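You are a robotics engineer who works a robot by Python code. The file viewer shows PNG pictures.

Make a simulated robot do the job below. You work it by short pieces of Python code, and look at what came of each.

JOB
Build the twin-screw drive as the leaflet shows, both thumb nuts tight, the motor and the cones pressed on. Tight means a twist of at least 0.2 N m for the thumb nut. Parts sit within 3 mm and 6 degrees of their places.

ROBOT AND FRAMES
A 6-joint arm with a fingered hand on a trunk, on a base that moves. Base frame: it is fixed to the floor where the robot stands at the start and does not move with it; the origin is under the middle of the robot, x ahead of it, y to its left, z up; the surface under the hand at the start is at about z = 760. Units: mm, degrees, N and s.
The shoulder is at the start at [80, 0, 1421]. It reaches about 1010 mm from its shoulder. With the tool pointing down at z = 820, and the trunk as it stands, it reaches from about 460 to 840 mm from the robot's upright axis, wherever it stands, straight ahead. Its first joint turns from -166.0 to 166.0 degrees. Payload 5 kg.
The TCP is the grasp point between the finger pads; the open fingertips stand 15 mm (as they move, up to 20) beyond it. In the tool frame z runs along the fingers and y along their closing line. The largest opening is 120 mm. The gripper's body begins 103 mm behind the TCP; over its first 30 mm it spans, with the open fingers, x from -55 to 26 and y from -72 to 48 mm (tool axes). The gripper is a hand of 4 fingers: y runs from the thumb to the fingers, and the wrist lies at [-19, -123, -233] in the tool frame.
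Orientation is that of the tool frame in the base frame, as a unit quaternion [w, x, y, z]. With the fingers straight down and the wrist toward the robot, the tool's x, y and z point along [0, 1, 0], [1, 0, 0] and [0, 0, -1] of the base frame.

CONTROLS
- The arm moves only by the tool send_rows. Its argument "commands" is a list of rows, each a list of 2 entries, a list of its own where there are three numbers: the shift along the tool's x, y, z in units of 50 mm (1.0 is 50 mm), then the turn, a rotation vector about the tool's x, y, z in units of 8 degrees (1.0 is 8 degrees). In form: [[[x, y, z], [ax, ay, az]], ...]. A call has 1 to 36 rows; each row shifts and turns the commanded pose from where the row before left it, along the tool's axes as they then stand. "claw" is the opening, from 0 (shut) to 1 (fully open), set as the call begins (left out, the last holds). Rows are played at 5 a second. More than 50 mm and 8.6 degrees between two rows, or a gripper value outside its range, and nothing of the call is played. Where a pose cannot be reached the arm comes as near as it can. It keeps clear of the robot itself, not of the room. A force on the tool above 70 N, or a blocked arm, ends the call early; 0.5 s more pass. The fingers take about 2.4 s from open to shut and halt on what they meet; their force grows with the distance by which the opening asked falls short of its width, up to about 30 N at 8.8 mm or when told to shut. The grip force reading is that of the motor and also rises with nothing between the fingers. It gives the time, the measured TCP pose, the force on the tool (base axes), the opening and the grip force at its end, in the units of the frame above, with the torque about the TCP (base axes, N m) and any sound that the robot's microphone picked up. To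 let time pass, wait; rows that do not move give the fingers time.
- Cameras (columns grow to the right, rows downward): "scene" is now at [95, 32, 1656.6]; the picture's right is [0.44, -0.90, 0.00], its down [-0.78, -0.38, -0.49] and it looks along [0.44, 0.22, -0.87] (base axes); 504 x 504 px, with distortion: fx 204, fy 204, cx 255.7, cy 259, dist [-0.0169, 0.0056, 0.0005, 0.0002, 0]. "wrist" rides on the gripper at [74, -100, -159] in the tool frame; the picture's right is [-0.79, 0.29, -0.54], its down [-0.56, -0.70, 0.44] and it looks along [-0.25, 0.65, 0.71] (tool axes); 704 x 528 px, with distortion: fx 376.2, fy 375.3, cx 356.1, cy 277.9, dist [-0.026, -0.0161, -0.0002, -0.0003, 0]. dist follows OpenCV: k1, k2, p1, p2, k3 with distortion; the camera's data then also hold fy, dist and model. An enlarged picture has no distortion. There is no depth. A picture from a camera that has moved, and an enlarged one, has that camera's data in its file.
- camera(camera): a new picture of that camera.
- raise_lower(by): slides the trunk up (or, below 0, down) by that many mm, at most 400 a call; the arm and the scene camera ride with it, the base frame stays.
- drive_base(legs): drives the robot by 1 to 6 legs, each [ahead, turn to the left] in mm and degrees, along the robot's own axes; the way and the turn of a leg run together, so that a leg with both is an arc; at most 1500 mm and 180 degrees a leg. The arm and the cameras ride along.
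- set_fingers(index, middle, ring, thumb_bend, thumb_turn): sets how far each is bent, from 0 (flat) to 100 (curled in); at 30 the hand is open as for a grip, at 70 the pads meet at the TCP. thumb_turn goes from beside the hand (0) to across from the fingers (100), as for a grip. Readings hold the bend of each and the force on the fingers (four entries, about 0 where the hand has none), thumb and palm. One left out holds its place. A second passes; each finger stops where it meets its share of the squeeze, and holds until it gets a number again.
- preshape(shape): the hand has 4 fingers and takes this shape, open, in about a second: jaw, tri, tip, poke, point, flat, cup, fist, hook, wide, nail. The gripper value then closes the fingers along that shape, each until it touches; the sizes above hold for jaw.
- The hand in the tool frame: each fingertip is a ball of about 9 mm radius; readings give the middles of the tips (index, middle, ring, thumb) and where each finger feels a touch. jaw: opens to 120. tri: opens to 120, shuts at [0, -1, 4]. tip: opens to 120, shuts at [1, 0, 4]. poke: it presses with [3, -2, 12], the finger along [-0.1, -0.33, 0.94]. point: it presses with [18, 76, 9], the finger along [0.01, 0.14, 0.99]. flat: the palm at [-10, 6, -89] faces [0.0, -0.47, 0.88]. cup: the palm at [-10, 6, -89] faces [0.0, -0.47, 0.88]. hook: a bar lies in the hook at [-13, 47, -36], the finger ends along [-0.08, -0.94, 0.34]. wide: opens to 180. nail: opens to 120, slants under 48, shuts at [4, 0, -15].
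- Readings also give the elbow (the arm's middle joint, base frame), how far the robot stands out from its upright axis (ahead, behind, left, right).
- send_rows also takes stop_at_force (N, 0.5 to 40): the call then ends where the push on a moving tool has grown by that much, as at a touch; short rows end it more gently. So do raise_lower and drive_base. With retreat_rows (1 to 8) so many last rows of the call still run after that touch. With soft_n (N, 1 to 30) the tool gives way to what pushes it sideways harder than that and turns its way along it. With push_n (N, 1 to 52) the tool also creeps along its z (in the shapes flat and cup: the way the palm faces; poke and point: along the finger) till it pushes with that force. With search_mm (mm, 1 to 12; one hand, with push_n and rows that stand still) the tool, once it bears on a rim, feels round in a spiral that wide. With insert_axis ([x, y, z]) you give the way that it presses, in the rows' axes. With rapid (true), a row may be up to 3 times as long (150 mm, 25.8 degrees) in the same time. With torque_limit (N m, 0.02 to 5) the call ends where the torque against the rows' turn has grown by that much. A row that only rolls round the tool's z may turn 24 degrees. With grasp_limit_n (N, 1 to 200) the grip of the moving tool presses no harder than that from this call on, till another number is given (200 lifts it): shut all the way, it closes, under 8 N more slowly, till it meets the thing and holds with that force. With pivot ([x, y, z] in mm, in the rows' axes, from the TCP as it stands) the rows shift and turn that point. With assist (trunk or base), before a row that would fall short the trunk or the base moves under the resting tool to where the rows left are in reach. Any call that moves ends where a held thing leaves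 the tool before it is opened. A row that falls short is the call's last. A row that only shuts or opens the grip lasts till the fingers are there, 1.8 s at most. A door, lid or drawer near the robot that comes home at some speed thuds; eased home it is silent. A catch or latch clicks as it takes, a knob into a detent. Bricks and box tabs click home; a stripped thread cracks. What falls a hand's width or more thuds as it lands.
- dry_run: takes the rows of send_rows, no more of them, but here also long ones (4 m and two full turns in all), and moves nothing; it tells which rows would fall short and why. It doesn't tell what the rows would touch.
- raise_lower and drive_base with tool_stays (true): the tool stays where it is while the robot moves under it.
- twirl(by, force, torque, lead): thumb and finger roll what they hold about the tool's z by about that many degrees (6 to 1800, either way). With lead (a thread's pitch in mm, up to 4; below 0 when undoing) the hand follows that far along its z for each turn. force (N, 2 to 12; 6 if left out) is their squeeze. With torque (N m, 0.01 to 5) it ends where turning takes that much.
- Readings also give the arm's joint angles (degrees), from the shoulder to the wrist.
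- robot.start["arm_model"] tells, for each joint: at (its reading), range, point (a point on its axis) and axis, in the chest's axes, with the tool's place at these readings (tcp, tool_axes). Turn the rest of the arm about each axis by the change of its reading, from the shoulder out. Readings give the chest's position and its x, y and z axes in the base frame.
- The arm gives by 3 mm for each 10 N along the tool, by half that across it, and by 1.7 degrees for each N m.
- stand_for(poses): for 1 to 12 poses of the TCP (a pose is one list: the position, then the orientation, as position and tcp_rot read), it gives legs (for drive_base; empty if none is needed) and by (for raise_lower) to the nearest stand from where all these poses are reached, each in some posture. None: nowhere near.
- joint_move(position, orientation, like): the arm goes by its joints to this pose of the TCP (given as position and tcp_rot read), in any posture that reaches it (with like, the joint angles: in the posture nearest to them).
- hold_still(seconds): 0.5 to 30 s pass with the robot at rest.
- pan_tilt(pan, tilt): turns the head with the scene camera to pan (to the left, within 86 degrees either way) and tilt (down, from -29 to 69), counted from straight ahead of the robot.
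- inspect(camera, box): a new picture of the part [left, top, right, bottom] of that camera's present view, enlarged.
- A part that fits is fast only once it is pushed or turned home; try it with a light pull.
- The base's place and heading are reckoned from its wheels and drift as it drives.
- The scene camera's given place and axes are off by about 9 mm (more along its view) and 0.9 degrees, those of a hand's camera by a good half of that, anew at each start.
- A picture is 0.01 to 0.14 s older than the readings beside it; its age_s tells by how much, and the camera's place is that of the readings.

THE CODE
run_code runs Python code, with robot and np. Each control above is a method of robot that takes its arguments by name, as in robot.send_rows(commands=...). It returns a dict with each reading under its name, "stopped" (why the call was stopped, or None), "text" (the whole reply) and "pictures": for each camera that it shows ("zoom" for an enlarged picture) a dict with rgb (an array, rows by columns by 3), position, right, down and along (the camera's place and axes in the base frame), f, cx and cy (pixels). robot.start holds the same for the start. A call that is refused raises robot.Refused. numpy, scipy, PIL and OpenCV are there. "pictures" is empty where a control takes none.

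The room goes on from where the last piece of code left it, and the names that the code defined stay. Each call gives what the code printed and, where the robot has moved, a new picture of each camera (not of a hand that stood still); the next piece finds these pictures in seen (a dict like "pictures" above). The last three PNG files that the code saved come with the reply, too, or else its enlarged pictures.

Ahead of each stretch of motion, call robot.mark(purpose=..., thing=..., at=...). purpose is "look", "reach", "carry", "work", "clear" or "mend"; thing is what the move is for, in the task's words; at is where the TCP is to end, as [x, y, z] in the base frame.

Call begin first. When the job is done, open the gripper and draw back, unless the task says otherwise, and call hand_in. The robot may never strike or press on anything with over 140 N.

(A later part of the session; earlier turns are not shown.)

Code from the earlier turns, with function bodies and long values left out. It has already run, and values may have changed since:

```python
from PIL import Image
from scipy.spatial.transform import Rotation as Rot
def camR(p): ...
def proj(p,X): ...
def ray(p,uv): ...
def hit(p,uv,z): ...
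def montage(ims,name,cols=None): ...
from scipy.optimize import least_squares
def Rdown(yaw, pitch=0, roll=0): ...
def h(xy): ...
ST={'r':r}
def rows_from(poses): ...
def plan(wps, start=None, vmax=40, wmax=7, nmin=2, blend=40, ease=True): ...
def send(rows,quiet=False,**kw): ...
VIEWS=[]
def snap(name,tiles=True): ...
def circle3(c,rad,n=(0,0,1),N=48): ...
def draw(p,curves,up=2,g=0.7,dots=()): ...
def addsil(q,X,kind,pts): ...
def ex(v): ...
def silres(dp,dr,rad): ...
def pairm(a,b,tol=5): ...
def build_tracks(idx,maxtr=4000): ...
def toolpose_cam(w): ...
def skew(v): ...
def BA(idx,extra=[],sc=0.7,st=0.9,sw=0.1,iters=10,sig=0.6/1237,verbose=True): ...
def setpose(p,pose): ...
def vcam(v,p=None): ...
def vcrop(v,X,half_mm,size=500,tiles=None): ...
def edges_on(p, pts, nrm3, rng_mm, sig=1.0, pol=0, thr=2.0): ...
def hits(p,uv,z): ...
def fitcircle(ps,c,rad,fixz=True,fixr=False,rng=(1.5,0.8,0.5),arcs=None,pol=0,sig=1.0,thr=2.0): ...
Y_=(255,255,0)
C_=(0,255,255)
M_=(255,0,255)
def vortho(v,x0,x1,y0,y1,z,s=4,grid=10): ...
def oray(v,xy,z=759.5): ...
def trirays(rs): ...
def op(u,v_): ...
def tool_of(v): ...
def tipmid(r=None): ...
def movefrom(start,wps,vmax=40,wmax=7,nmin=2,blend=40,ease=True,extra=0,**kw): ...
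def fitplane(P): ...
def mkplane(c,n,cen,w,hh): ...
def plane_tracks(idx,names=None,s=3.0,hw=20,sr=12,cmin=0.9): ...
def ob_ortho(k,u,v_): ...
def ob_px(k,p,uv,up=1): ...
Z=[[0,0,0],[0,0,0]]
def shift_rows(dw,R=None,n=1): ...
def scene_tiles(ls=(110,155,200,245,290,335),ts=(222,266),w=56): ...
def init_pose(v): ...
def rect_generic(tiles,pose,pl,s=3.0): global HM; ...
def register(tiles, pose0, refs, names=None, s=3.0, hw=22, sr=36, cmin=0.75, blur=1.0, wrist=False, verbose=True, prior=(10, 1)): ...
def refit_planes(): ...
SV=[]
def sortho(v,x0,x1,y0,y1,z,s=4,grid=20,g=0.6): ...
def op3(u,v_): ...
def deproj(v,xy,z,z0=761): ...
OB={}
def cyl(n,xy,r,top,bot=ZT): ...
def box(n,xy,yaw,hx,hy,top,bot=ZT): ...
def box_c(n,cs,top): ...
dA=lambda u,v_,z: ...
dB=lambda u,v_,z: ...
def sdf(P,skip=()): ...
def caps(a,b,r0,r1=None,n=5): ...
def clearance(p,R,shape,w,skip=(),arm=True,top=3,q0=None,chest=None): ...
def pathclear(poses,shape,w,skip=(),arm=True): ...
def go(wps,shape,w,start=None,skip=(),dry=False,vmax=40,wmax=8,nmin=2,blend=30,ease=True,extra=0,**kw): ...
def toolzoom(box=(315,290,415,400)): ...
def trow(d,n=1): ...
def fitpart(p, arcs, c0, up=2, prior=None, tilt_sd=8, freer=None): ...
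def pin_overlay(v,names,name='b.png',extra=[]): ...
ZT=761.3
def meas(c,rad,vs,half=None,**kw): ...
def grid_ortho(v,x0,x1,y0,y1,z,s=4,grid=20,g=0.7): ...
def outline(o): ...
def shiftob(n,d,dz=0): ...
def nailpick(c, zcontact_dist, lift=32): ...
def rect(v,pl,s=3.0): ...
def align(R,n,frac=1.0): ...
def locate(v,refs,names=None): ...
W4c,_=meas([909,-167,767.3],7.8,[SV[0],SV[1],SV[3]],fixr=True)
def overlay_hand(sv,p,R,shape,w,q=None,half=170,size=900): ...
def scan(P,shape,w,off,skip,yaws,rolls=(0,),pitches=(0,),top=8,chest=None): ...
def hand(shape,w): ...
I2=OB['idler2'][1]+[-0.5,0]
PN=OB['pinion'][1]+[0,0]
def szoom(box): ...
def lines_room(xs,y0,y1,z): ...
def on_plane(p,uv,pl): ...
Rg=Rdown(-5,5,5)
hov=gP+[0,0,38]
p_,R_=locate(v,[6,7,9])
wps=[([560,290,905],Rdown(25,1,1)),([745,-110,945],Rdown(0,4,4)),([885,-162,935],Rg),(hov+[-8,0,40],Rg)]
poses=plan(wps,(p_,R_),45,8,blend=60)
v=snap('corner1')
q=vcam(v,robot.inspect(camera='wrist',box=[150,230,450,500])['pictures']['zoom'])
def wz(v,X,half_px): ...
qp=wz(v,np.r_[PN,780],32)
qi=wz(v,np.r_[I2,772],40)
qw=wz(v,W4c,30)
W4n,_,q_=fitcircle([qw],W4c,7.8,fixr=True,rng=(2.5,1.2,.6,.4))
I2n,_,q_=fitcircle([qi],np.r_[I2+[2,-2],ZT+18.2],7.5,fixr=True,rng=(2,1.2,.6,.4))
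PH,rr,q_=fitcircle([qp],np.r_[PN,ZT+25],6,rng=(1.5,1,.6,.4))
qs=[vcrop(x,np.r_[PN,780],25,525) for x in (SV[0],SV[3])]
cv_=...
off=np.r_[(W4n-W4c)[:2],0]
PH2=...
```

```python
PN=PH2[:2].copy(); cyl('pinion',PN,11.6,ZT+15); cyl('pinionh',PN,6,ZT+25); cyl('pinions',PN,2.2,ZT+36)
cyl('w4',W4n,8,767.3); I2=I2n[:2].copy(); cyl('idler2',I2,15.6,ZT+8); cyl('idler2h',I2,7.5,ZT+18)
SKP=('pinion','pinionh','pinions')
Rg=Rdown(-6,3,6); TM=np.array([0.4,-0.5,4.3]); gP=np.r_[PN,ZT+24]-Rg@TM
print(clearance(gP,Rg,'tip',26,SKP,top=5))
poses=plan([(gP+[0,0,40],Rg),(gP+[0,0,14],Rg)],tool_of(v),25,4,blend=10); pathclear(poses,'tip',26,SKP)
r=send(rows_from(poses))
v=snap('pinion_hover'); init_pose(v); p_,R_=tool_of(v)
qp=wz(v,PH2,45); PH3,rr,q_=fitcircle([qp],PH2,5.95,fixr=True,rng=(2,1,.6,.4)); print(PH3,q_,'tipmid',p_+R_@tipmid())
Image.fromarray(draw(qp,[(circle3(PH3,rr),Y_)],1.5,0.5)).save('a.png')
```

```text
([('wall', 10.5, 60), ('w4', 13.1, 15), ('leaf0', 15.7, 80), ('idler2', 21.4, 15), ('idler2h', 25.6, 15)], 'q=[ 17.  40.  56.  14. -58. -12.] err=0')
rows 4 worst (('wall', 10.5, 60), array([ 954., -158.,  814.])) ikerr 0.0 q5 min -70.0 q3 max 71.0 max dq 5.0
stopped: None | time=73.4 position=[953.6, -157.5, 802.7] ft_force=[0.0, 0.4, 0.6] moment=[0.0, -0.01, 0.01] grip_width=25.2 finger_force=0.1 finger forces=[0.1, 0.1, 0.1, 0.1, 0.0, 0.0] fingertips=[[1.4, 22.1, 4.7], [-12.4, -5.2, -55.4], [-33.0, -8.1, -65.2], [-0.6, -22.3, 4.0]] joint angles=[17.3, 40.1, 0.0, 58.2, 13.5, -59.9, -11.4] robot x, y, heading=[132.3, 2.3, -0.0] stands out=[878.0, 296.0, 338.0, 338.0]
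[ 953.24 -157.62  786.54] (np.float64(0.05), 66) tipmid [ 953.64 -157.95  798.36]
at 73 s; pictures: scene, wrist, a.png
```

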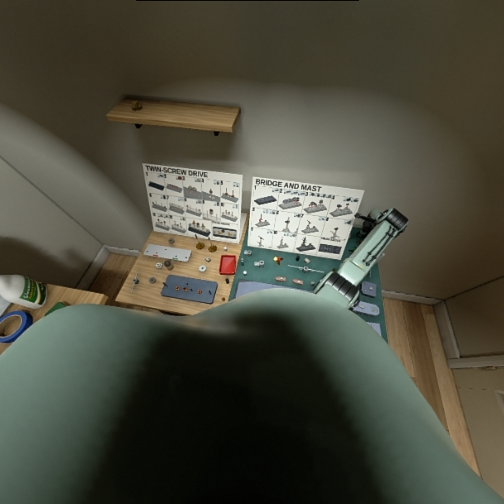

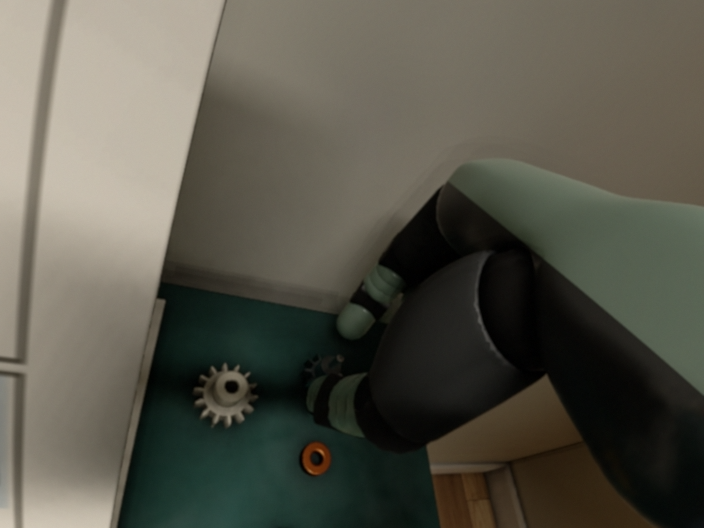

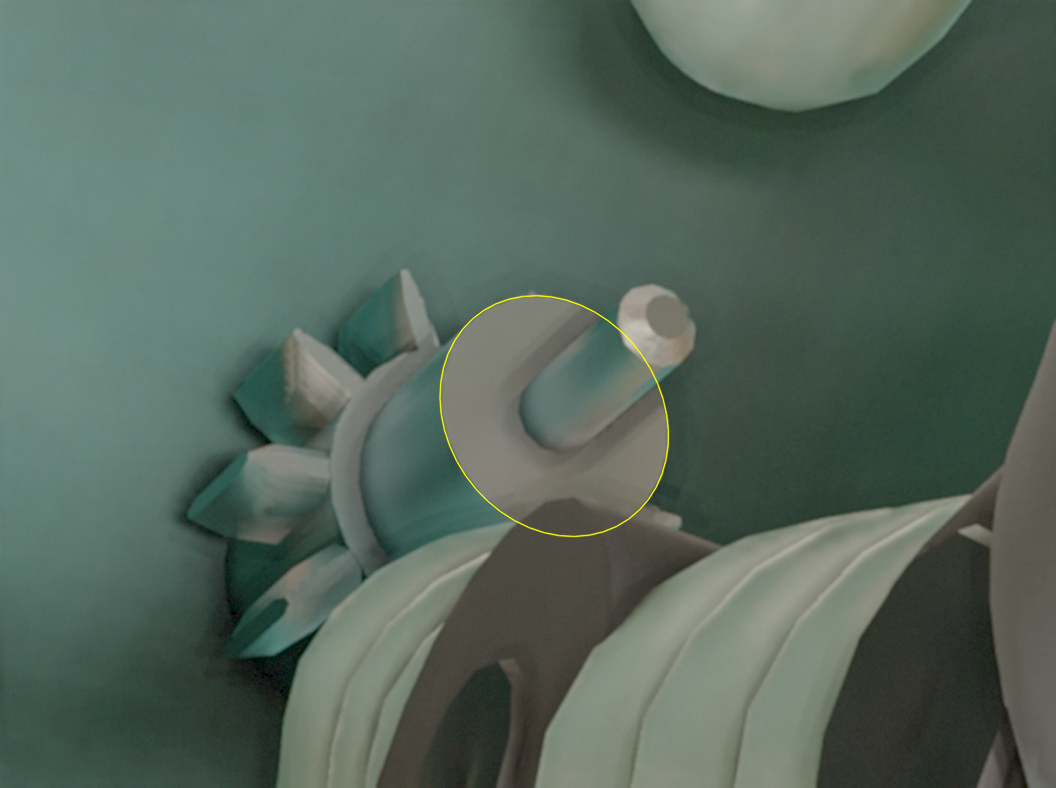

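```python
d=np.array([-0.4,0.33,-13.3])
r=send(shift_rows(d,R_,3),stop_at_force=3); pS=(p_+d,R_)
r=send([Z]*3,claw=0,grasp_limit_n=7)
zt=toolzoom((300,310,400,410)); Image.fromarray(draw(zt,[],1.5,0.5)).save('a.png')
```

```text
stopped: None | time=74.4 position=[953.0, -157.5, 788.5] ft_force=[-0.9, 0.1, 0.1] moment=[0.01, -0.02, 0.02] grip_width=25.2 finger_force=0.2 finger forces=[0.0, 0.0, 0.0, 0.1, 0.1, 0.0] fingertips=[[1.4, 22.1, 4.7], [-12.4, -5.2, -55.4], [-33.0, -8.1, -65.2], [-0.6, -22.3, 4.0]] joint angles=[17.2, 40.0, 0.0, 56.1, 13.7, -57.8, -11.9] robot x, y, heading=[132.3, 2.3, -0.0] stands out=[877.0, 296.0, 338.0, 338.0]
stopped: None | time=76.1 position=[952.9, -157.4, 789.0] ft_force=[-0.4, -0.2, -0.3] moment=[0.02, 0.03, 0.03] grip_width=6.1 finger_force=7.2 finger forces=[5.8, 0.1, 0.0, 0.0, 6.0, 0.0] fingertips=[[2.7, 11.4, 5.1], [-10.6, -3.7, -63.2], [-33.8, -8.3, -72.0], [-1.2, -12.7, 3.5]] joint angles=[17.2, 39.9, 0.0, 56.2, 13.7, -57.8, -11.9] robot x, y, heading=[132.3, 2.3, -0.0] stands out=[869.0, 296.0, 338.0, 338.0]
at 76 s; pictures: scene, wrist, a.png
```

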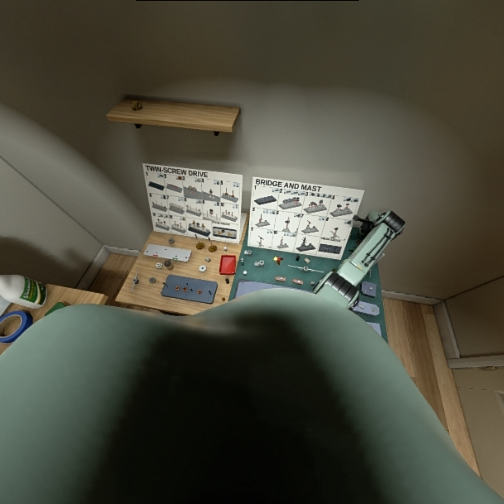

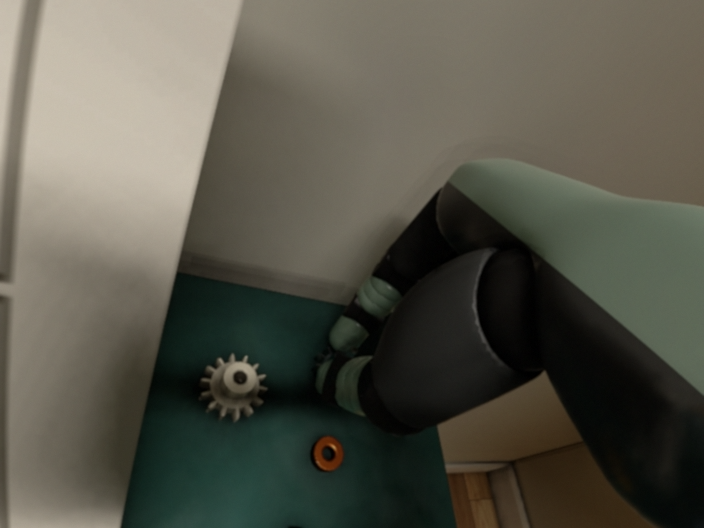

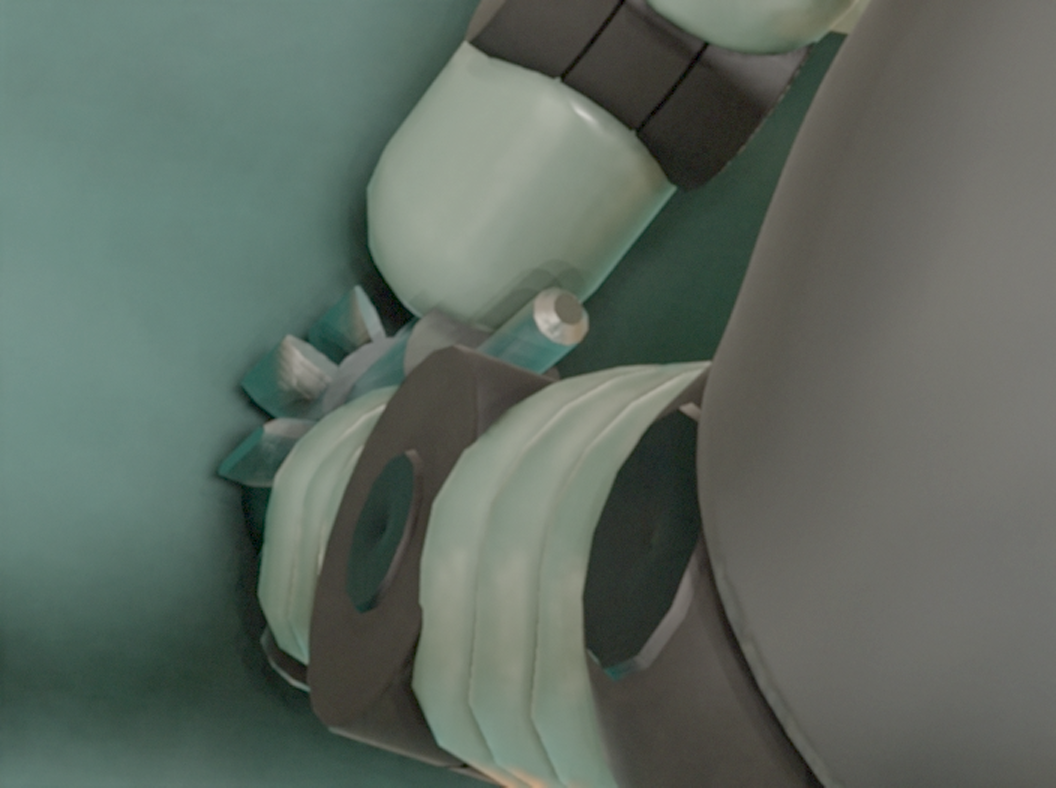

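```python
for n_ in SKP: del OB[n_]
base_t=R_.T@(np.r_[PH3[:2],ZT]-pS[0]); print(base_t)
PARK=np.array([458,452,ZT]); Rp=Rot.from_euler('z',60,degrees=True).as_matrix()@R_; tp=PARK+[0,0,14]-Rp@base_t
print(clearance(tp-[0,0,14],Rp,'tip',26,top=4))
robot.mark(purpose='carry',thing='pinion, set by the base plate till its step',at=[float(x) for x in tp-[0,0,14]])
r=send(shift_rows([0,0,30],R_,3)); pS=(pS[0]+[0,0,30],R_)
zt=toolzoom((300,310,400,410)); Image.fromarray(draw(zt,[],1.5,0.5)).save('a.png')
def Ryaw(R,a): return Rot.from_euler('z',a,degrees=True).as_matrix()@R
wps=[(pS[0]+[-8,0,70],R_),([870,-162,945],R_),([740,-105,950],Ryaw(R_,6)),([560,260,900],Ryaw(R_,40)),(tp+[5,-10,60],Rp),(tp,Rp)]
poses=plan(wps,pS,42,8,blend=50); pathclear(poses,'tip',12)
```

```text
[-2.12 -1.43 27.94]
([('top', 1.8, 0), ('radar', 17.1, 15), ('base', 25.6, 17), ('shaftA', 37.0, 59)], 'q=[-57.   2. 114.   3. -76.   6.] err=0')
stopped: None | time=77.1 position=[953.9, -156.7, 819.8] ft_force=[-1.4, 0.0, -0.1] moment=[-0.01, -0.03, -0.01] grip_width=7.8 finger_force=7.0 finger forces=[5.7, 0.1, 0.0, 0.0, 5.7, 0.0] fingertips=[[2.7, 11.4, 5.1], [-11.9, -2.4, -68.6], [-34.2, -4.6, -77.0], [0.0, -13.4, 3.2]] joint angles=[17.2, 40.1, 0.0, 60.8, 13.0, -62.4, -10.6] robot x, y, heading=[132.3, 2.3, -0.0] stands out=[869.0, 296.0, 338.0, 338.0]
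rows 26 worst (('wall', 12.0, 60), array([ 953., -158.,  819.])) ikerr 0.0 q5 min -105.0 q3 max 139.0 max dq 9.0
at 77 s; pictures: scene, wrist, a.png
```

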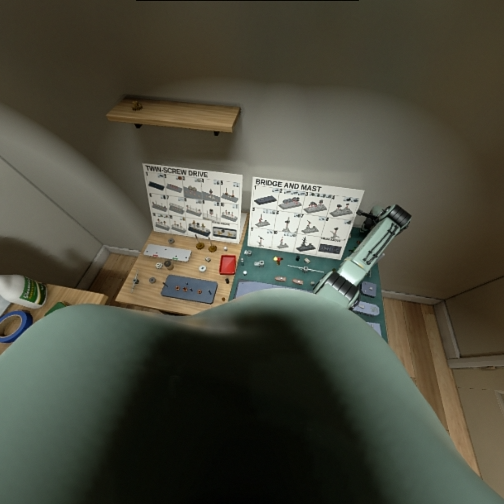

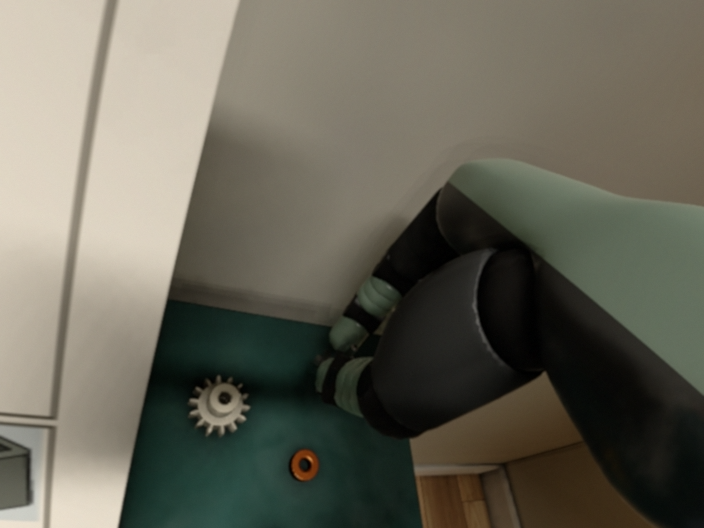

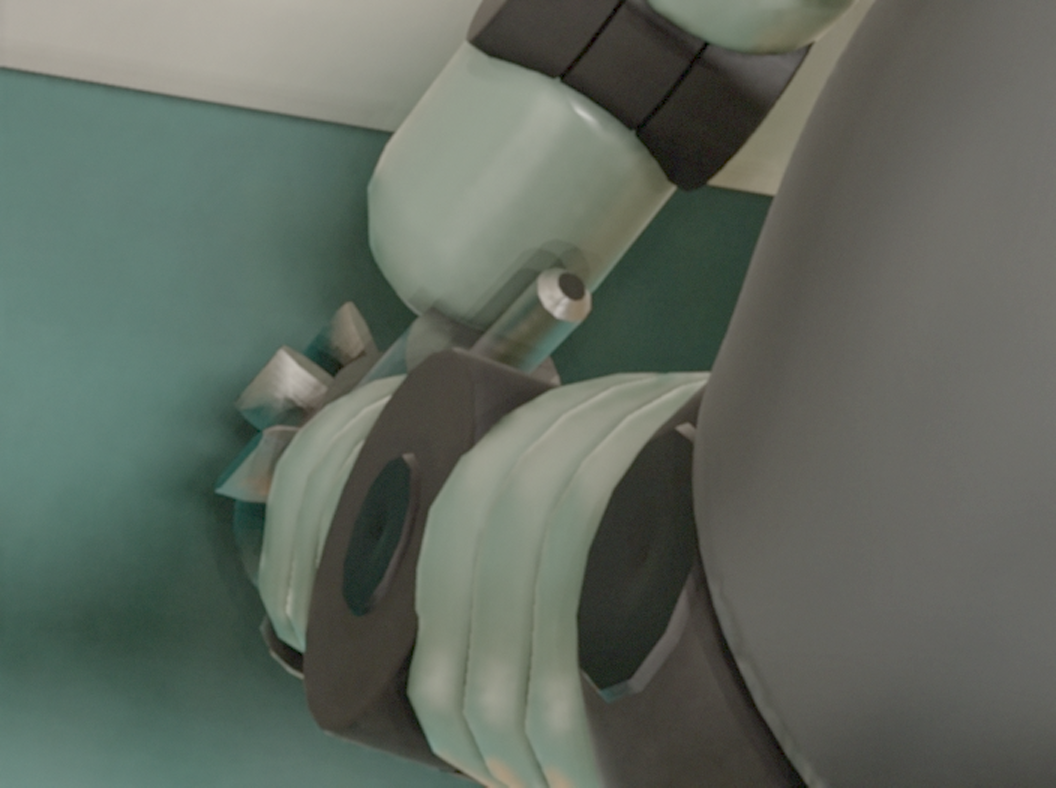

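```python
n_p=np.array([-0.09,-0.165,0.98]); n_p/=np.linalg.norm(n_p); base_t=np.array([0.7,-0.8,4.2])+n_p*24
best=[]
for X in range(445,500,5):
  for Y in range(425,470,5):
    Rp=align(Ryaw(R_,55),n_p); p=np.array([X,Y,ZT])-Rp@base_t; c1=clearance(p,Rp,'tip',24,arm=False,top=1)[0][0][1]
    c2=min(d.min() for d in sdf(np.array([[X,Y,ZT+8]])).values())-11.6
    best.append((min(c1,c2),X,Y))
best.sort(reverse=True); print(best[:3])
PARK=np.array([best[0][1],best[0][2],ZT]); tp=PARK+[0,0,10]-Rp@base_t
wps=[(pS[0]+[-8,0,70],R_),([870,-162,945],R_),([740,-105,950],Ryaw(R_,6)),([570,260,900],Ryaw(Rp,-15)),(tp+[5,-10,60],Rp),(tp,Rp)]
poses=plan(wps,pS,42,8,blend=50); pathclear(poses,'tip',12)
r=send(rows_from(poses))
v=snap('park'); p_,R_=locate(v,[6,7,4,13]); print(p_+R_@base_t)
zt=toolzoom((300,310,400,410)); Image.fromarray(draw(zt,[],1.5,0.5)).save('a.png')
```

```text
[(13.8, 450, 440), (12.7, 450, 435), (12.0, 455, 440)]
rows 26 worst (('wall', 12.0, 60), array([ 953., -158.,  819.])) ikerr 0.0 q5 min -103.0 q3 max 139.0 max dq 9.0
stopped: stopped in row 13: the held thing left the tool; the commanded pose is now the measured one | time=80.0 position=[697.3, -7.5, 936.7] ft_force=[0.0, 0.0, -0.3] moment=[0.06, 0.04, 0.04] grip_width=0.0 finger_force=2.6 finger forces=[0.0, 0.0, 0.1, 0.0, 0.0, 0.1] fingertips=[[3.2, 8.6, 5.8], [-11.1, -4.0, -55.9], [-32.5, -8.5, -65.5], [-0.5, -10.1, 3.7]] joint angles=[11.4, 11.7, 0.0, 130.6, 18.3, -102.4, -7.4] robot x, y, heading=[132.4, 2.3, -0.0] stands out=[618.0, 296.0, 338.0, 338.0]
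Traceback (most recent call last):
  File "code78", line 14, in <module>
    v=snap('park'); p_,R_=locate(v,[6,7,4,13]); print(p_+R_@base_t)
                          ~~~~~~^^^^^^^^^^^^^^
  File "code57", line 3, in locate
    init_pose(v); v['pose']=register(v['tiles'],v['pose'],refs,names=names or ('leaf1','wood'),sr=14,wrist=True,cmin=0.85,prior=(1.5,0.2)); return tool_of(v)
                            ~~~~~~~~^^^^^^^^^^^^^^^^^^^^^^^^^^^^^^^^^^^^^^^^^^^^^^^^^^^^^^^^^^^^^^^^^^^^^^^^^^^^^^^^^^^^^^^^^^^^^^^^^^^^^^
  File "code32", line 34, in register
    for fs in (3,1,0.25): s_=least_squares(f,x,loss='cauchy',f_scale=fs); x=s_.x
                             ~~~~~~~~~~~~~^^^^^^^^^^^^^^^^^^^^^^^^^^^^^^
  File "code32", line 32, in f
    c=(Pw-pose0[0]-v[:3])@(pose0[1]@ex(v[3:])); return np.r_[((c[:,:2]/c[:,2:]-xy)*c[:,2:]).ravel(),0.15*v[:3]/prior[0],0.15*v[3:]/prior[1]]
       ~~^~~~~~~~~
ValueError: operands could not be broadcast together with shapes (0,) (3,)
at 80 s; pictures: scene, wrist, 439_zoom.png, 440_zoom.png, 441_zoom.png
```

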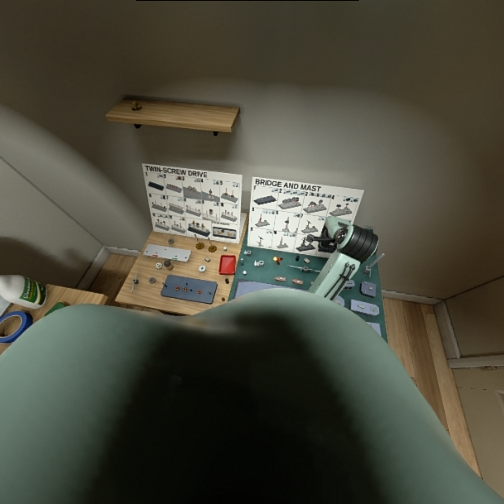

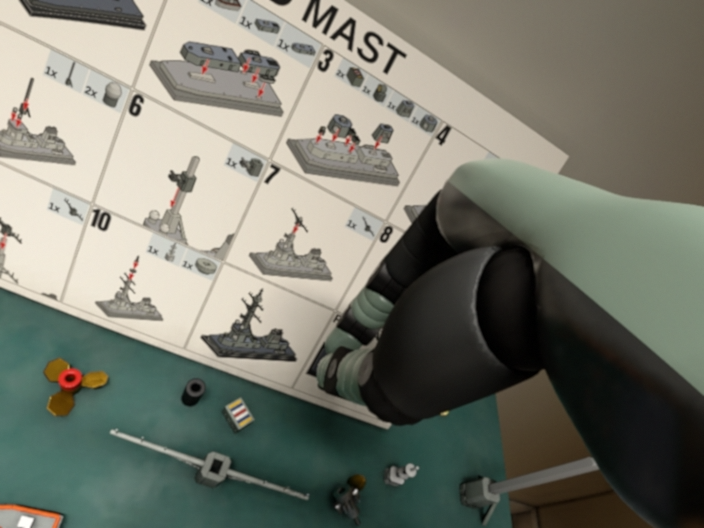

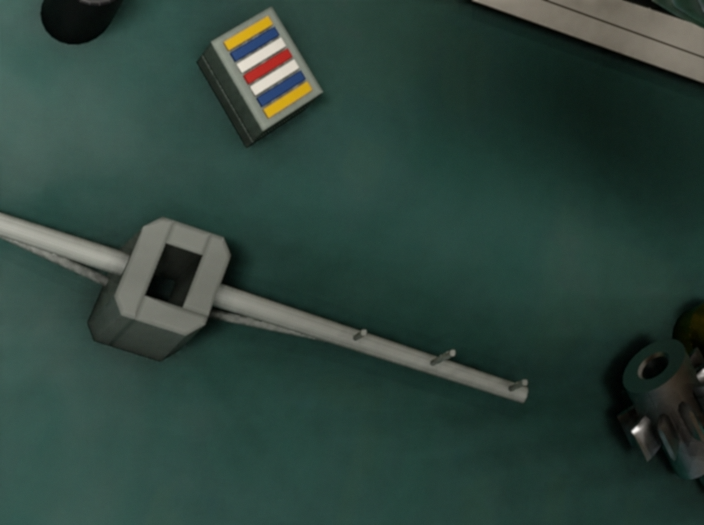

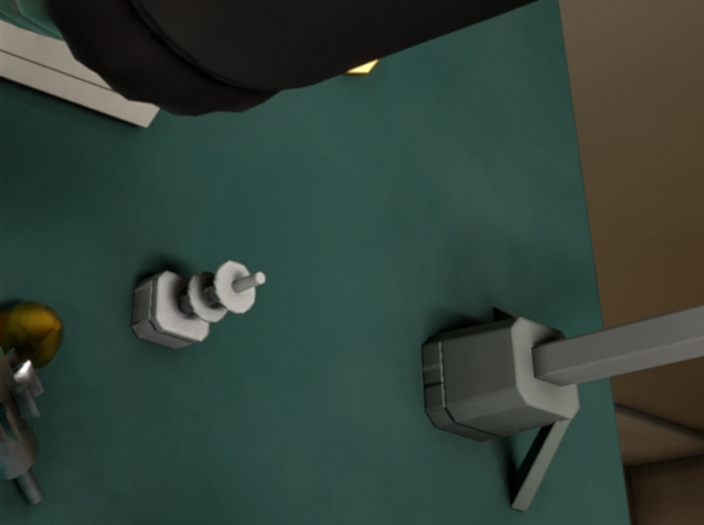

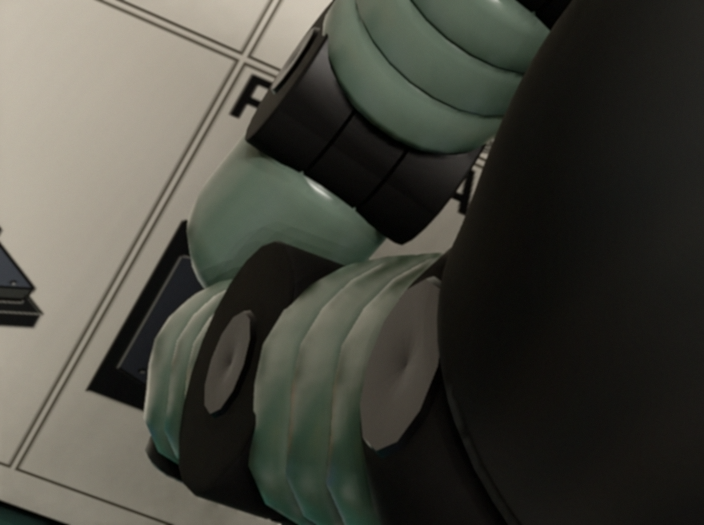

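```python
print(r['text'][-600:])
v=VIEWS[-1]; v['name']='dropped'; p_,R_=locate(v,[1,2,5],names=('leaf2','green')); print(p_)
q=vcam(v,robot.inspect(camera='wrist',box=[305,455,400,528])['pictures']['zoom'])
Image.fromarray(draw(q,[(outline(OB['cone2']),Y_)],2,0.45)).save('a.png')
q2=vcam(v,robot.inspect(camera='wrist',box=[130,330,530,528])['pictures']['zoom'])
Image.fromarray(draw(q2,[(outline(OB[n_]),Y_) for n_ in ('cone2','spire','yard2','yard2h','flag2','spacer2','mastb','mast','funnel')],2,0.5)).save('b.png')
zs=szoom((290,240,390,300)); Image.fromarray(draw(zs,[],2,0.6)).save('c.png')
```

```text
6, 5.8], [-11.1, -4.0, -55.9], [-32.5, -8.5, -65.5], [-0.5, -10.1, 3.7]]
joint angles: [11.4, 11.7, 0.0, 130.6, 18.3, -102.4, -7.4]
elbow: [325.0, -21.7, 907.7]
joints allow a turn about the tool's z of: [60.0, -50.0]
trunk travel left (down, up): [-580.0, 260.0]
robot x, y, heading: [132.4, 2.3, -0.0]
stands out: [618.0, 296.0, 338.0, 338.0]
chest position: [130.7, -2.2, 1300.8]
chest axes: [[1.0, 0.0013, -0.0015], [-0.0013, 1.0, 0.0023], [0.0015, -0.0023, 1.0]]
head pan, tilt: [26.2, 60.6]
heard: thud
stopped in row 13: the held thing left the tool; the commanded pose is now the measured one
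reg n 66 inl 62 med 0.05 [ 0.36 -0.52 -0.73 -0.   -0.07 -0.01]
[696.02  -6.2  936.67]
at 80 s; pictures: a.png, b.png, c.png
```

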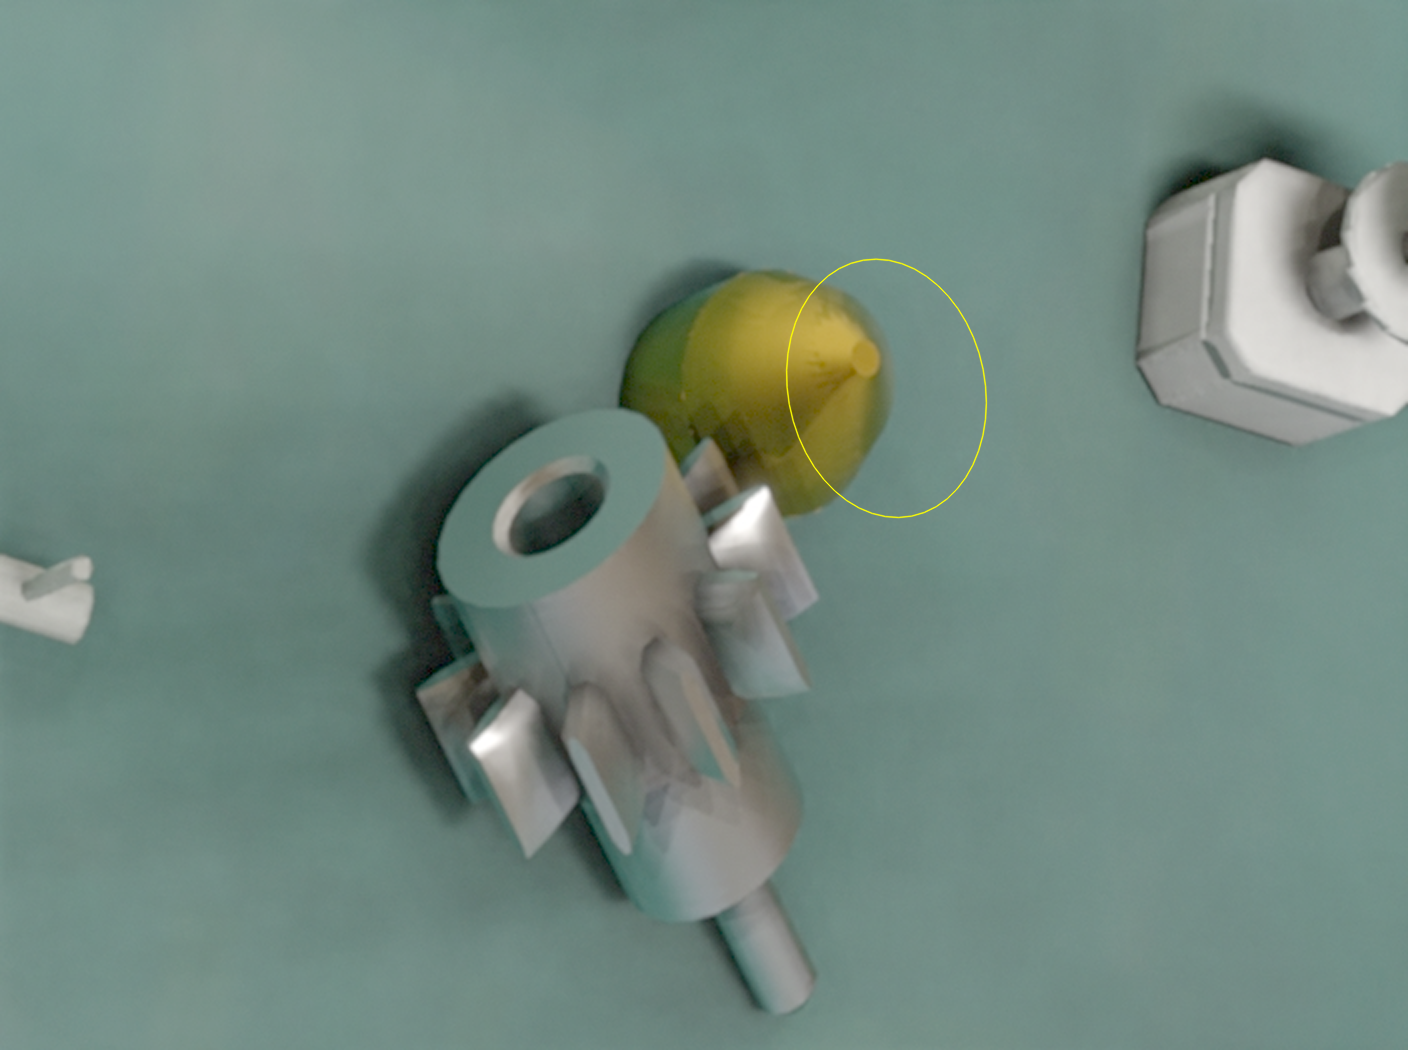

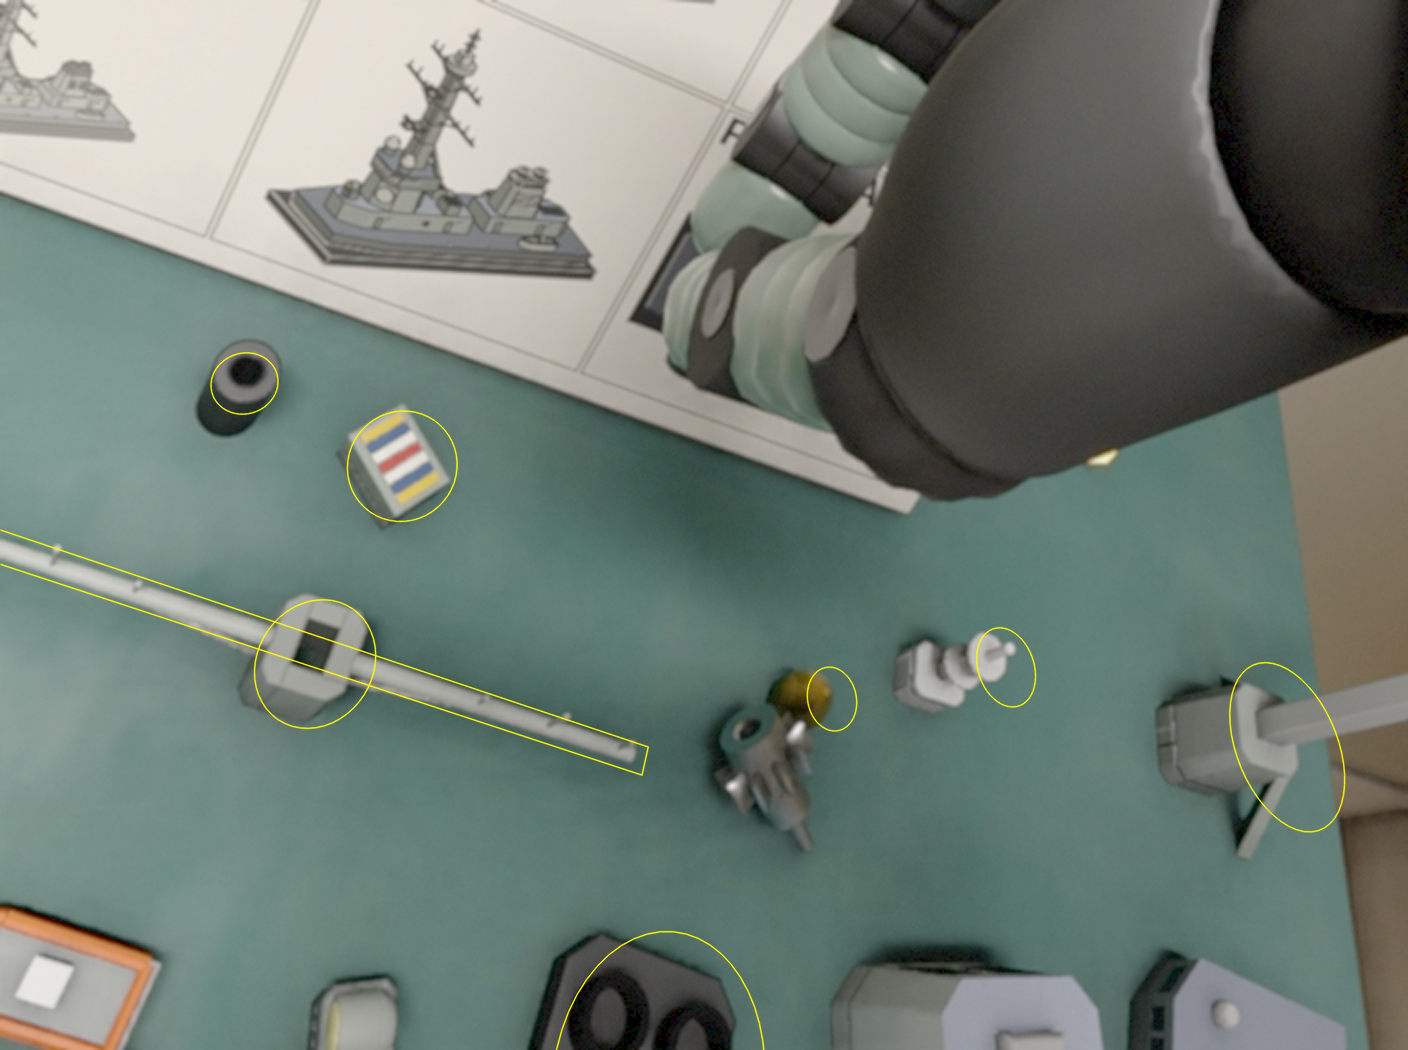

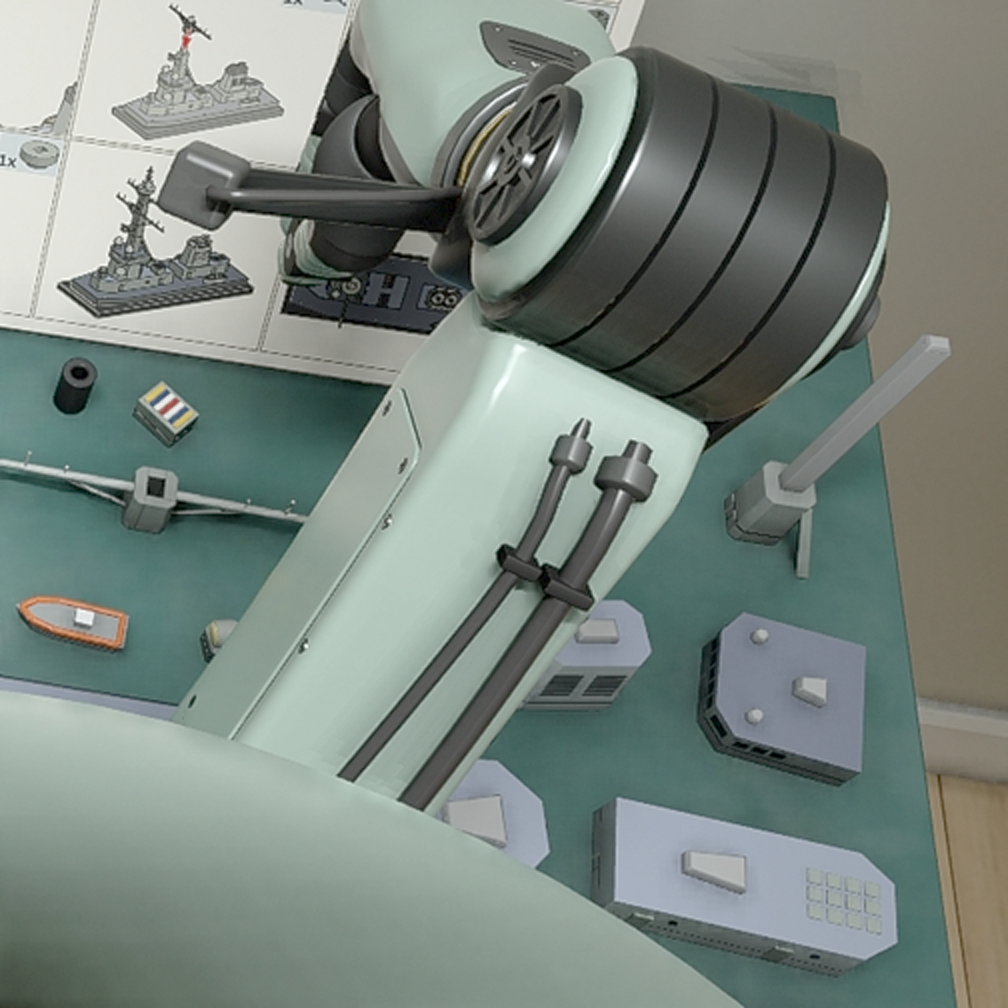

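```python
QD=q; VD=v
def rays_px(p,pts,up=2): return h(((np.array(pts,float)+.5)/up-.5-[p['cx'],p['cy']])/p['f'])@camR(p).T
def circ_res(p,pts,c,n,rad,up=2):
    d=rays_px(p,pts,up); o=p['position']; X=o+d*(((c-o)@n)/(d@n))[:,None]
    # image-space distance to the circle
    C=circle3(c,rad,n,720); uv=(proj(p,C)+.5)*up-.5; D=np.linalg.norm(uv[None]-np.array(pts,float)[:,None],axis=2).min(1)
    return D*np.sign(np.linalg.norm(X-c,axis=1)-rad)
basep=[(440,555),(455,500),(500,450),(560,418),(620,408),(660,425),(668,465),(645,515),(600,565),(540,598),(480,605),(448,585)]
hubp=[(803,805),(790,850),(760,888),(715,915),(670,920),(635,905)]
tl=[(418,692),(470,745),(567,738),(672,668),(755,575),(765,485)]; tu=[(472,800),(528,857),(628,853),(737,785),(810,688),(818,597)]
def frame(az,el):
    a=np.array([np.cos(el)*np.cos(az),np.cos(el)*np.sin(az),np.sin(el)]); e1=np.cross([0,0,1.],a); e1/=np.linalg.norm(e1); return a,e1,np.cross(a,e1)
def pxs(p,X,up=2): return (proj(p,X)+.5)*up-.5
def f(x,sg):
    c=x[:3]; a,e1,e2=frame(x[3],x[4]); rb,h1,h2,hh,hs,ph=x[5:11]
    ang=ph+sg*np.radians(36)*np.arange(6); ring=11.55*(np.outer(np.cos(ang),e1)+np.outer(np.sin(ang),e2))
    return np.r_[circ_res(q,basep,c,a,rb),circ_res(q,hubp,c+hh*a,a,6.0),(pxs(q,c+h1*a+ring)-tl).ravel(),(pxs(q,c+h2*a+ring)-tu).ravel(),pxs(q,c+hs*a)-[788,996],
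       30*(((c+hs*a)[2]-1.3)-ZT)]
best=None
for sg in (1,-1):
  for ph in np.radians(np.arange(0,360,45)):
    s_=least_squares(f,np.r_[705,-85,778,np.radians(208),np.radians(-23),7.3,6,14,23,35,ph],args=(sg,),diff_step=1e-4,max_nfev=60)
    if best is None or s_.cost<best[0].cost: best=(s_,sg)
s_,sg=best; x=s_.x; print(x,np.degrees(x[3:5]),np.sqrt(np.mean(s_.fun**2)))
PA,e1,e2=frame(x[3],x[4]); PB=x[:3].copy(); PPH=x[10]
print('teeth low',(PB+x[7]*PA)[2]-11.55*np.cos(x[4])*np.cos(np.radians(18)))
C2=hit(q,(np.array([865,358]))/2,ZT+18); print('cone tip at 18',C2, fitcircle([q],np.r_[C2[:2],ZT],7,rng=(1.5,1,.5),arcs=[(10,110)]))
```

```text
[699.59 -90.63 776.7    4.4   -0.41   7.53   5.89  13.94  23.95  35.46   3.77] [251.91 -23.41] 2.200656142965418
teeth low 761.077527634075
cone tip at 18 [ 716.4  -105.15  779.3 ] (array([ 715.22, -107.01,  761.3 ]), np.float64(9.561193691776948), (np.float64(0.09), 18))
at 80 s; pictures: none, as the robot has not moved
```

```python
cyl('cone2',(716,-105.3),7,ZT+18.5); cyl('pinion',(PB+12*PA)[:2],17,ZT+24)
robot.mark(purpose='reach',thing='fourth washer',at=[913,-169,754])
r=robot.preshape(shape='nail'); ST['r']=r
Rg=Rdown(33); tgt=np.r_[W4n[:2],773]-Rg@[3.5,-1,0]
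print(clearance(tgt-[0,0,18.5],Rg,'nail',24,('w4',),top=4))
wps=[([770,-135,935],Rdown(12,3,3)),([895,-175,915],Rdown(28)),(tgt+[0,0,70],Rg),(tgt,Rg)]
poses=plan(wps,(p_,R_),36,8,blend=45); pathclear(poses,'nail',50,('w4',))
dr=robot.dry_run(commands=rows_from(poses))['text']; print(dr[:200])
```

```text
([('propGb', 9.2, 18), ('idler2', 14.3, 5), ('idler2h', 20.1, 6), ('propG', 23.2, 19)], 'q=[ 23.  48.  37.  33. -66. -64.] err=0')
rows 14 worst (('propGb', 17.4, 15), array([ 915., -170.,  773.])) ikerr 0.0 q5 min -103.0 q3 max 130.0 max dq 11.0
every row is in reach
fingertips at the last pose, as now bent (base frame): [[968.0, -136.0, 770.0], [917.0, -182.0, 830.0], [925.0, -202.0, 841.0], [855.0, -208.0, 773.0]]
at 82 s; pictures: scene, wrist
```

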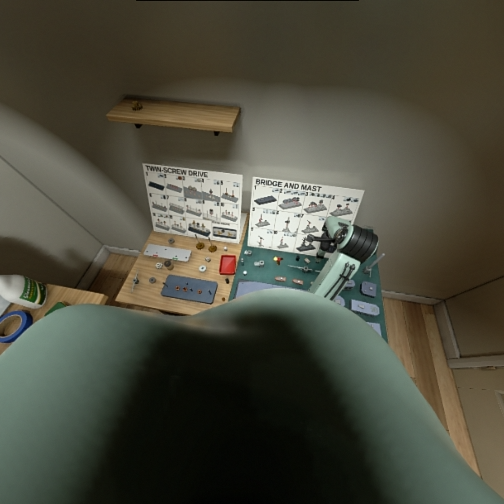

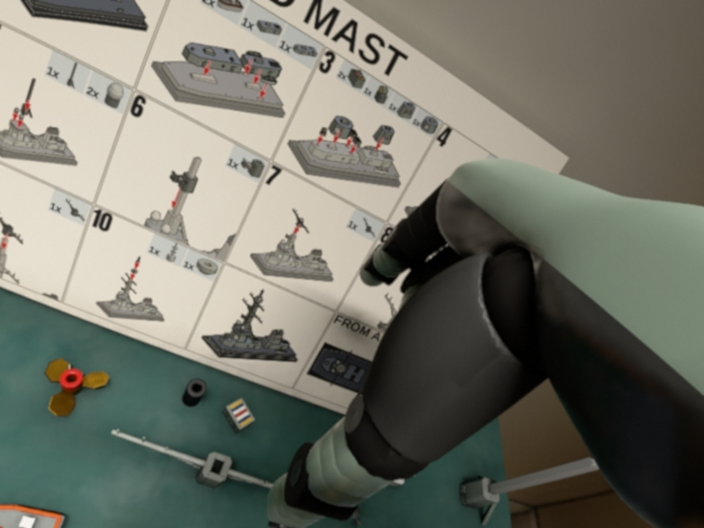

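```python
r=send(rows_from(poses),claw=24/120)
v=snap('w4_hover'); init_pose(v); p_,R_=tool_of(v); c=R_.T@(W4n-p_); print(c, R_[2])
zt2=toolzoom(); c,_,q_=fitcircle([zt2],c,7.8,fixr=True,rng=(2.5,1.2,0.6,0.4)); print(c,q_)
Image.fromarray(draw(zt2,[(circle3(c,8),Y_)],1.5,0.5)).save('a.png')
```

```text
stopped: None | time=87.0 position=[914.1, -170.6, 775.3] ft_force=[-0.8, 0.5, 0.2] moment=[0.01, -0.01, -0.01] grip_width=23.8 finger_force=0.0 finger forces=[0.0, 0.0, 0.0, 0.0, 0.0, 0.0] fingertips=[[4.4, 21.6, -14.4], [-11.7, -4.4, -56.2], [-32.7, -8.7, -65.0], [3.1, -22.4, -17.2]] joint angles=[22.6, 46.7, 0.0, 42.9, 31.6, -69.5, -61.4] robot x, y, heading=[132.3, 2.3, -0.0] stands out=[850.0, 296.0, 338.0, 338.0]
[ 3.82 -0.09  7.72] [-0.01 -0.   -1.  ]
[ 4.35 -0.67  7.72] (np.float64(0.05), 51)
at 87 s; pictures: scene, wrist, a.png
```

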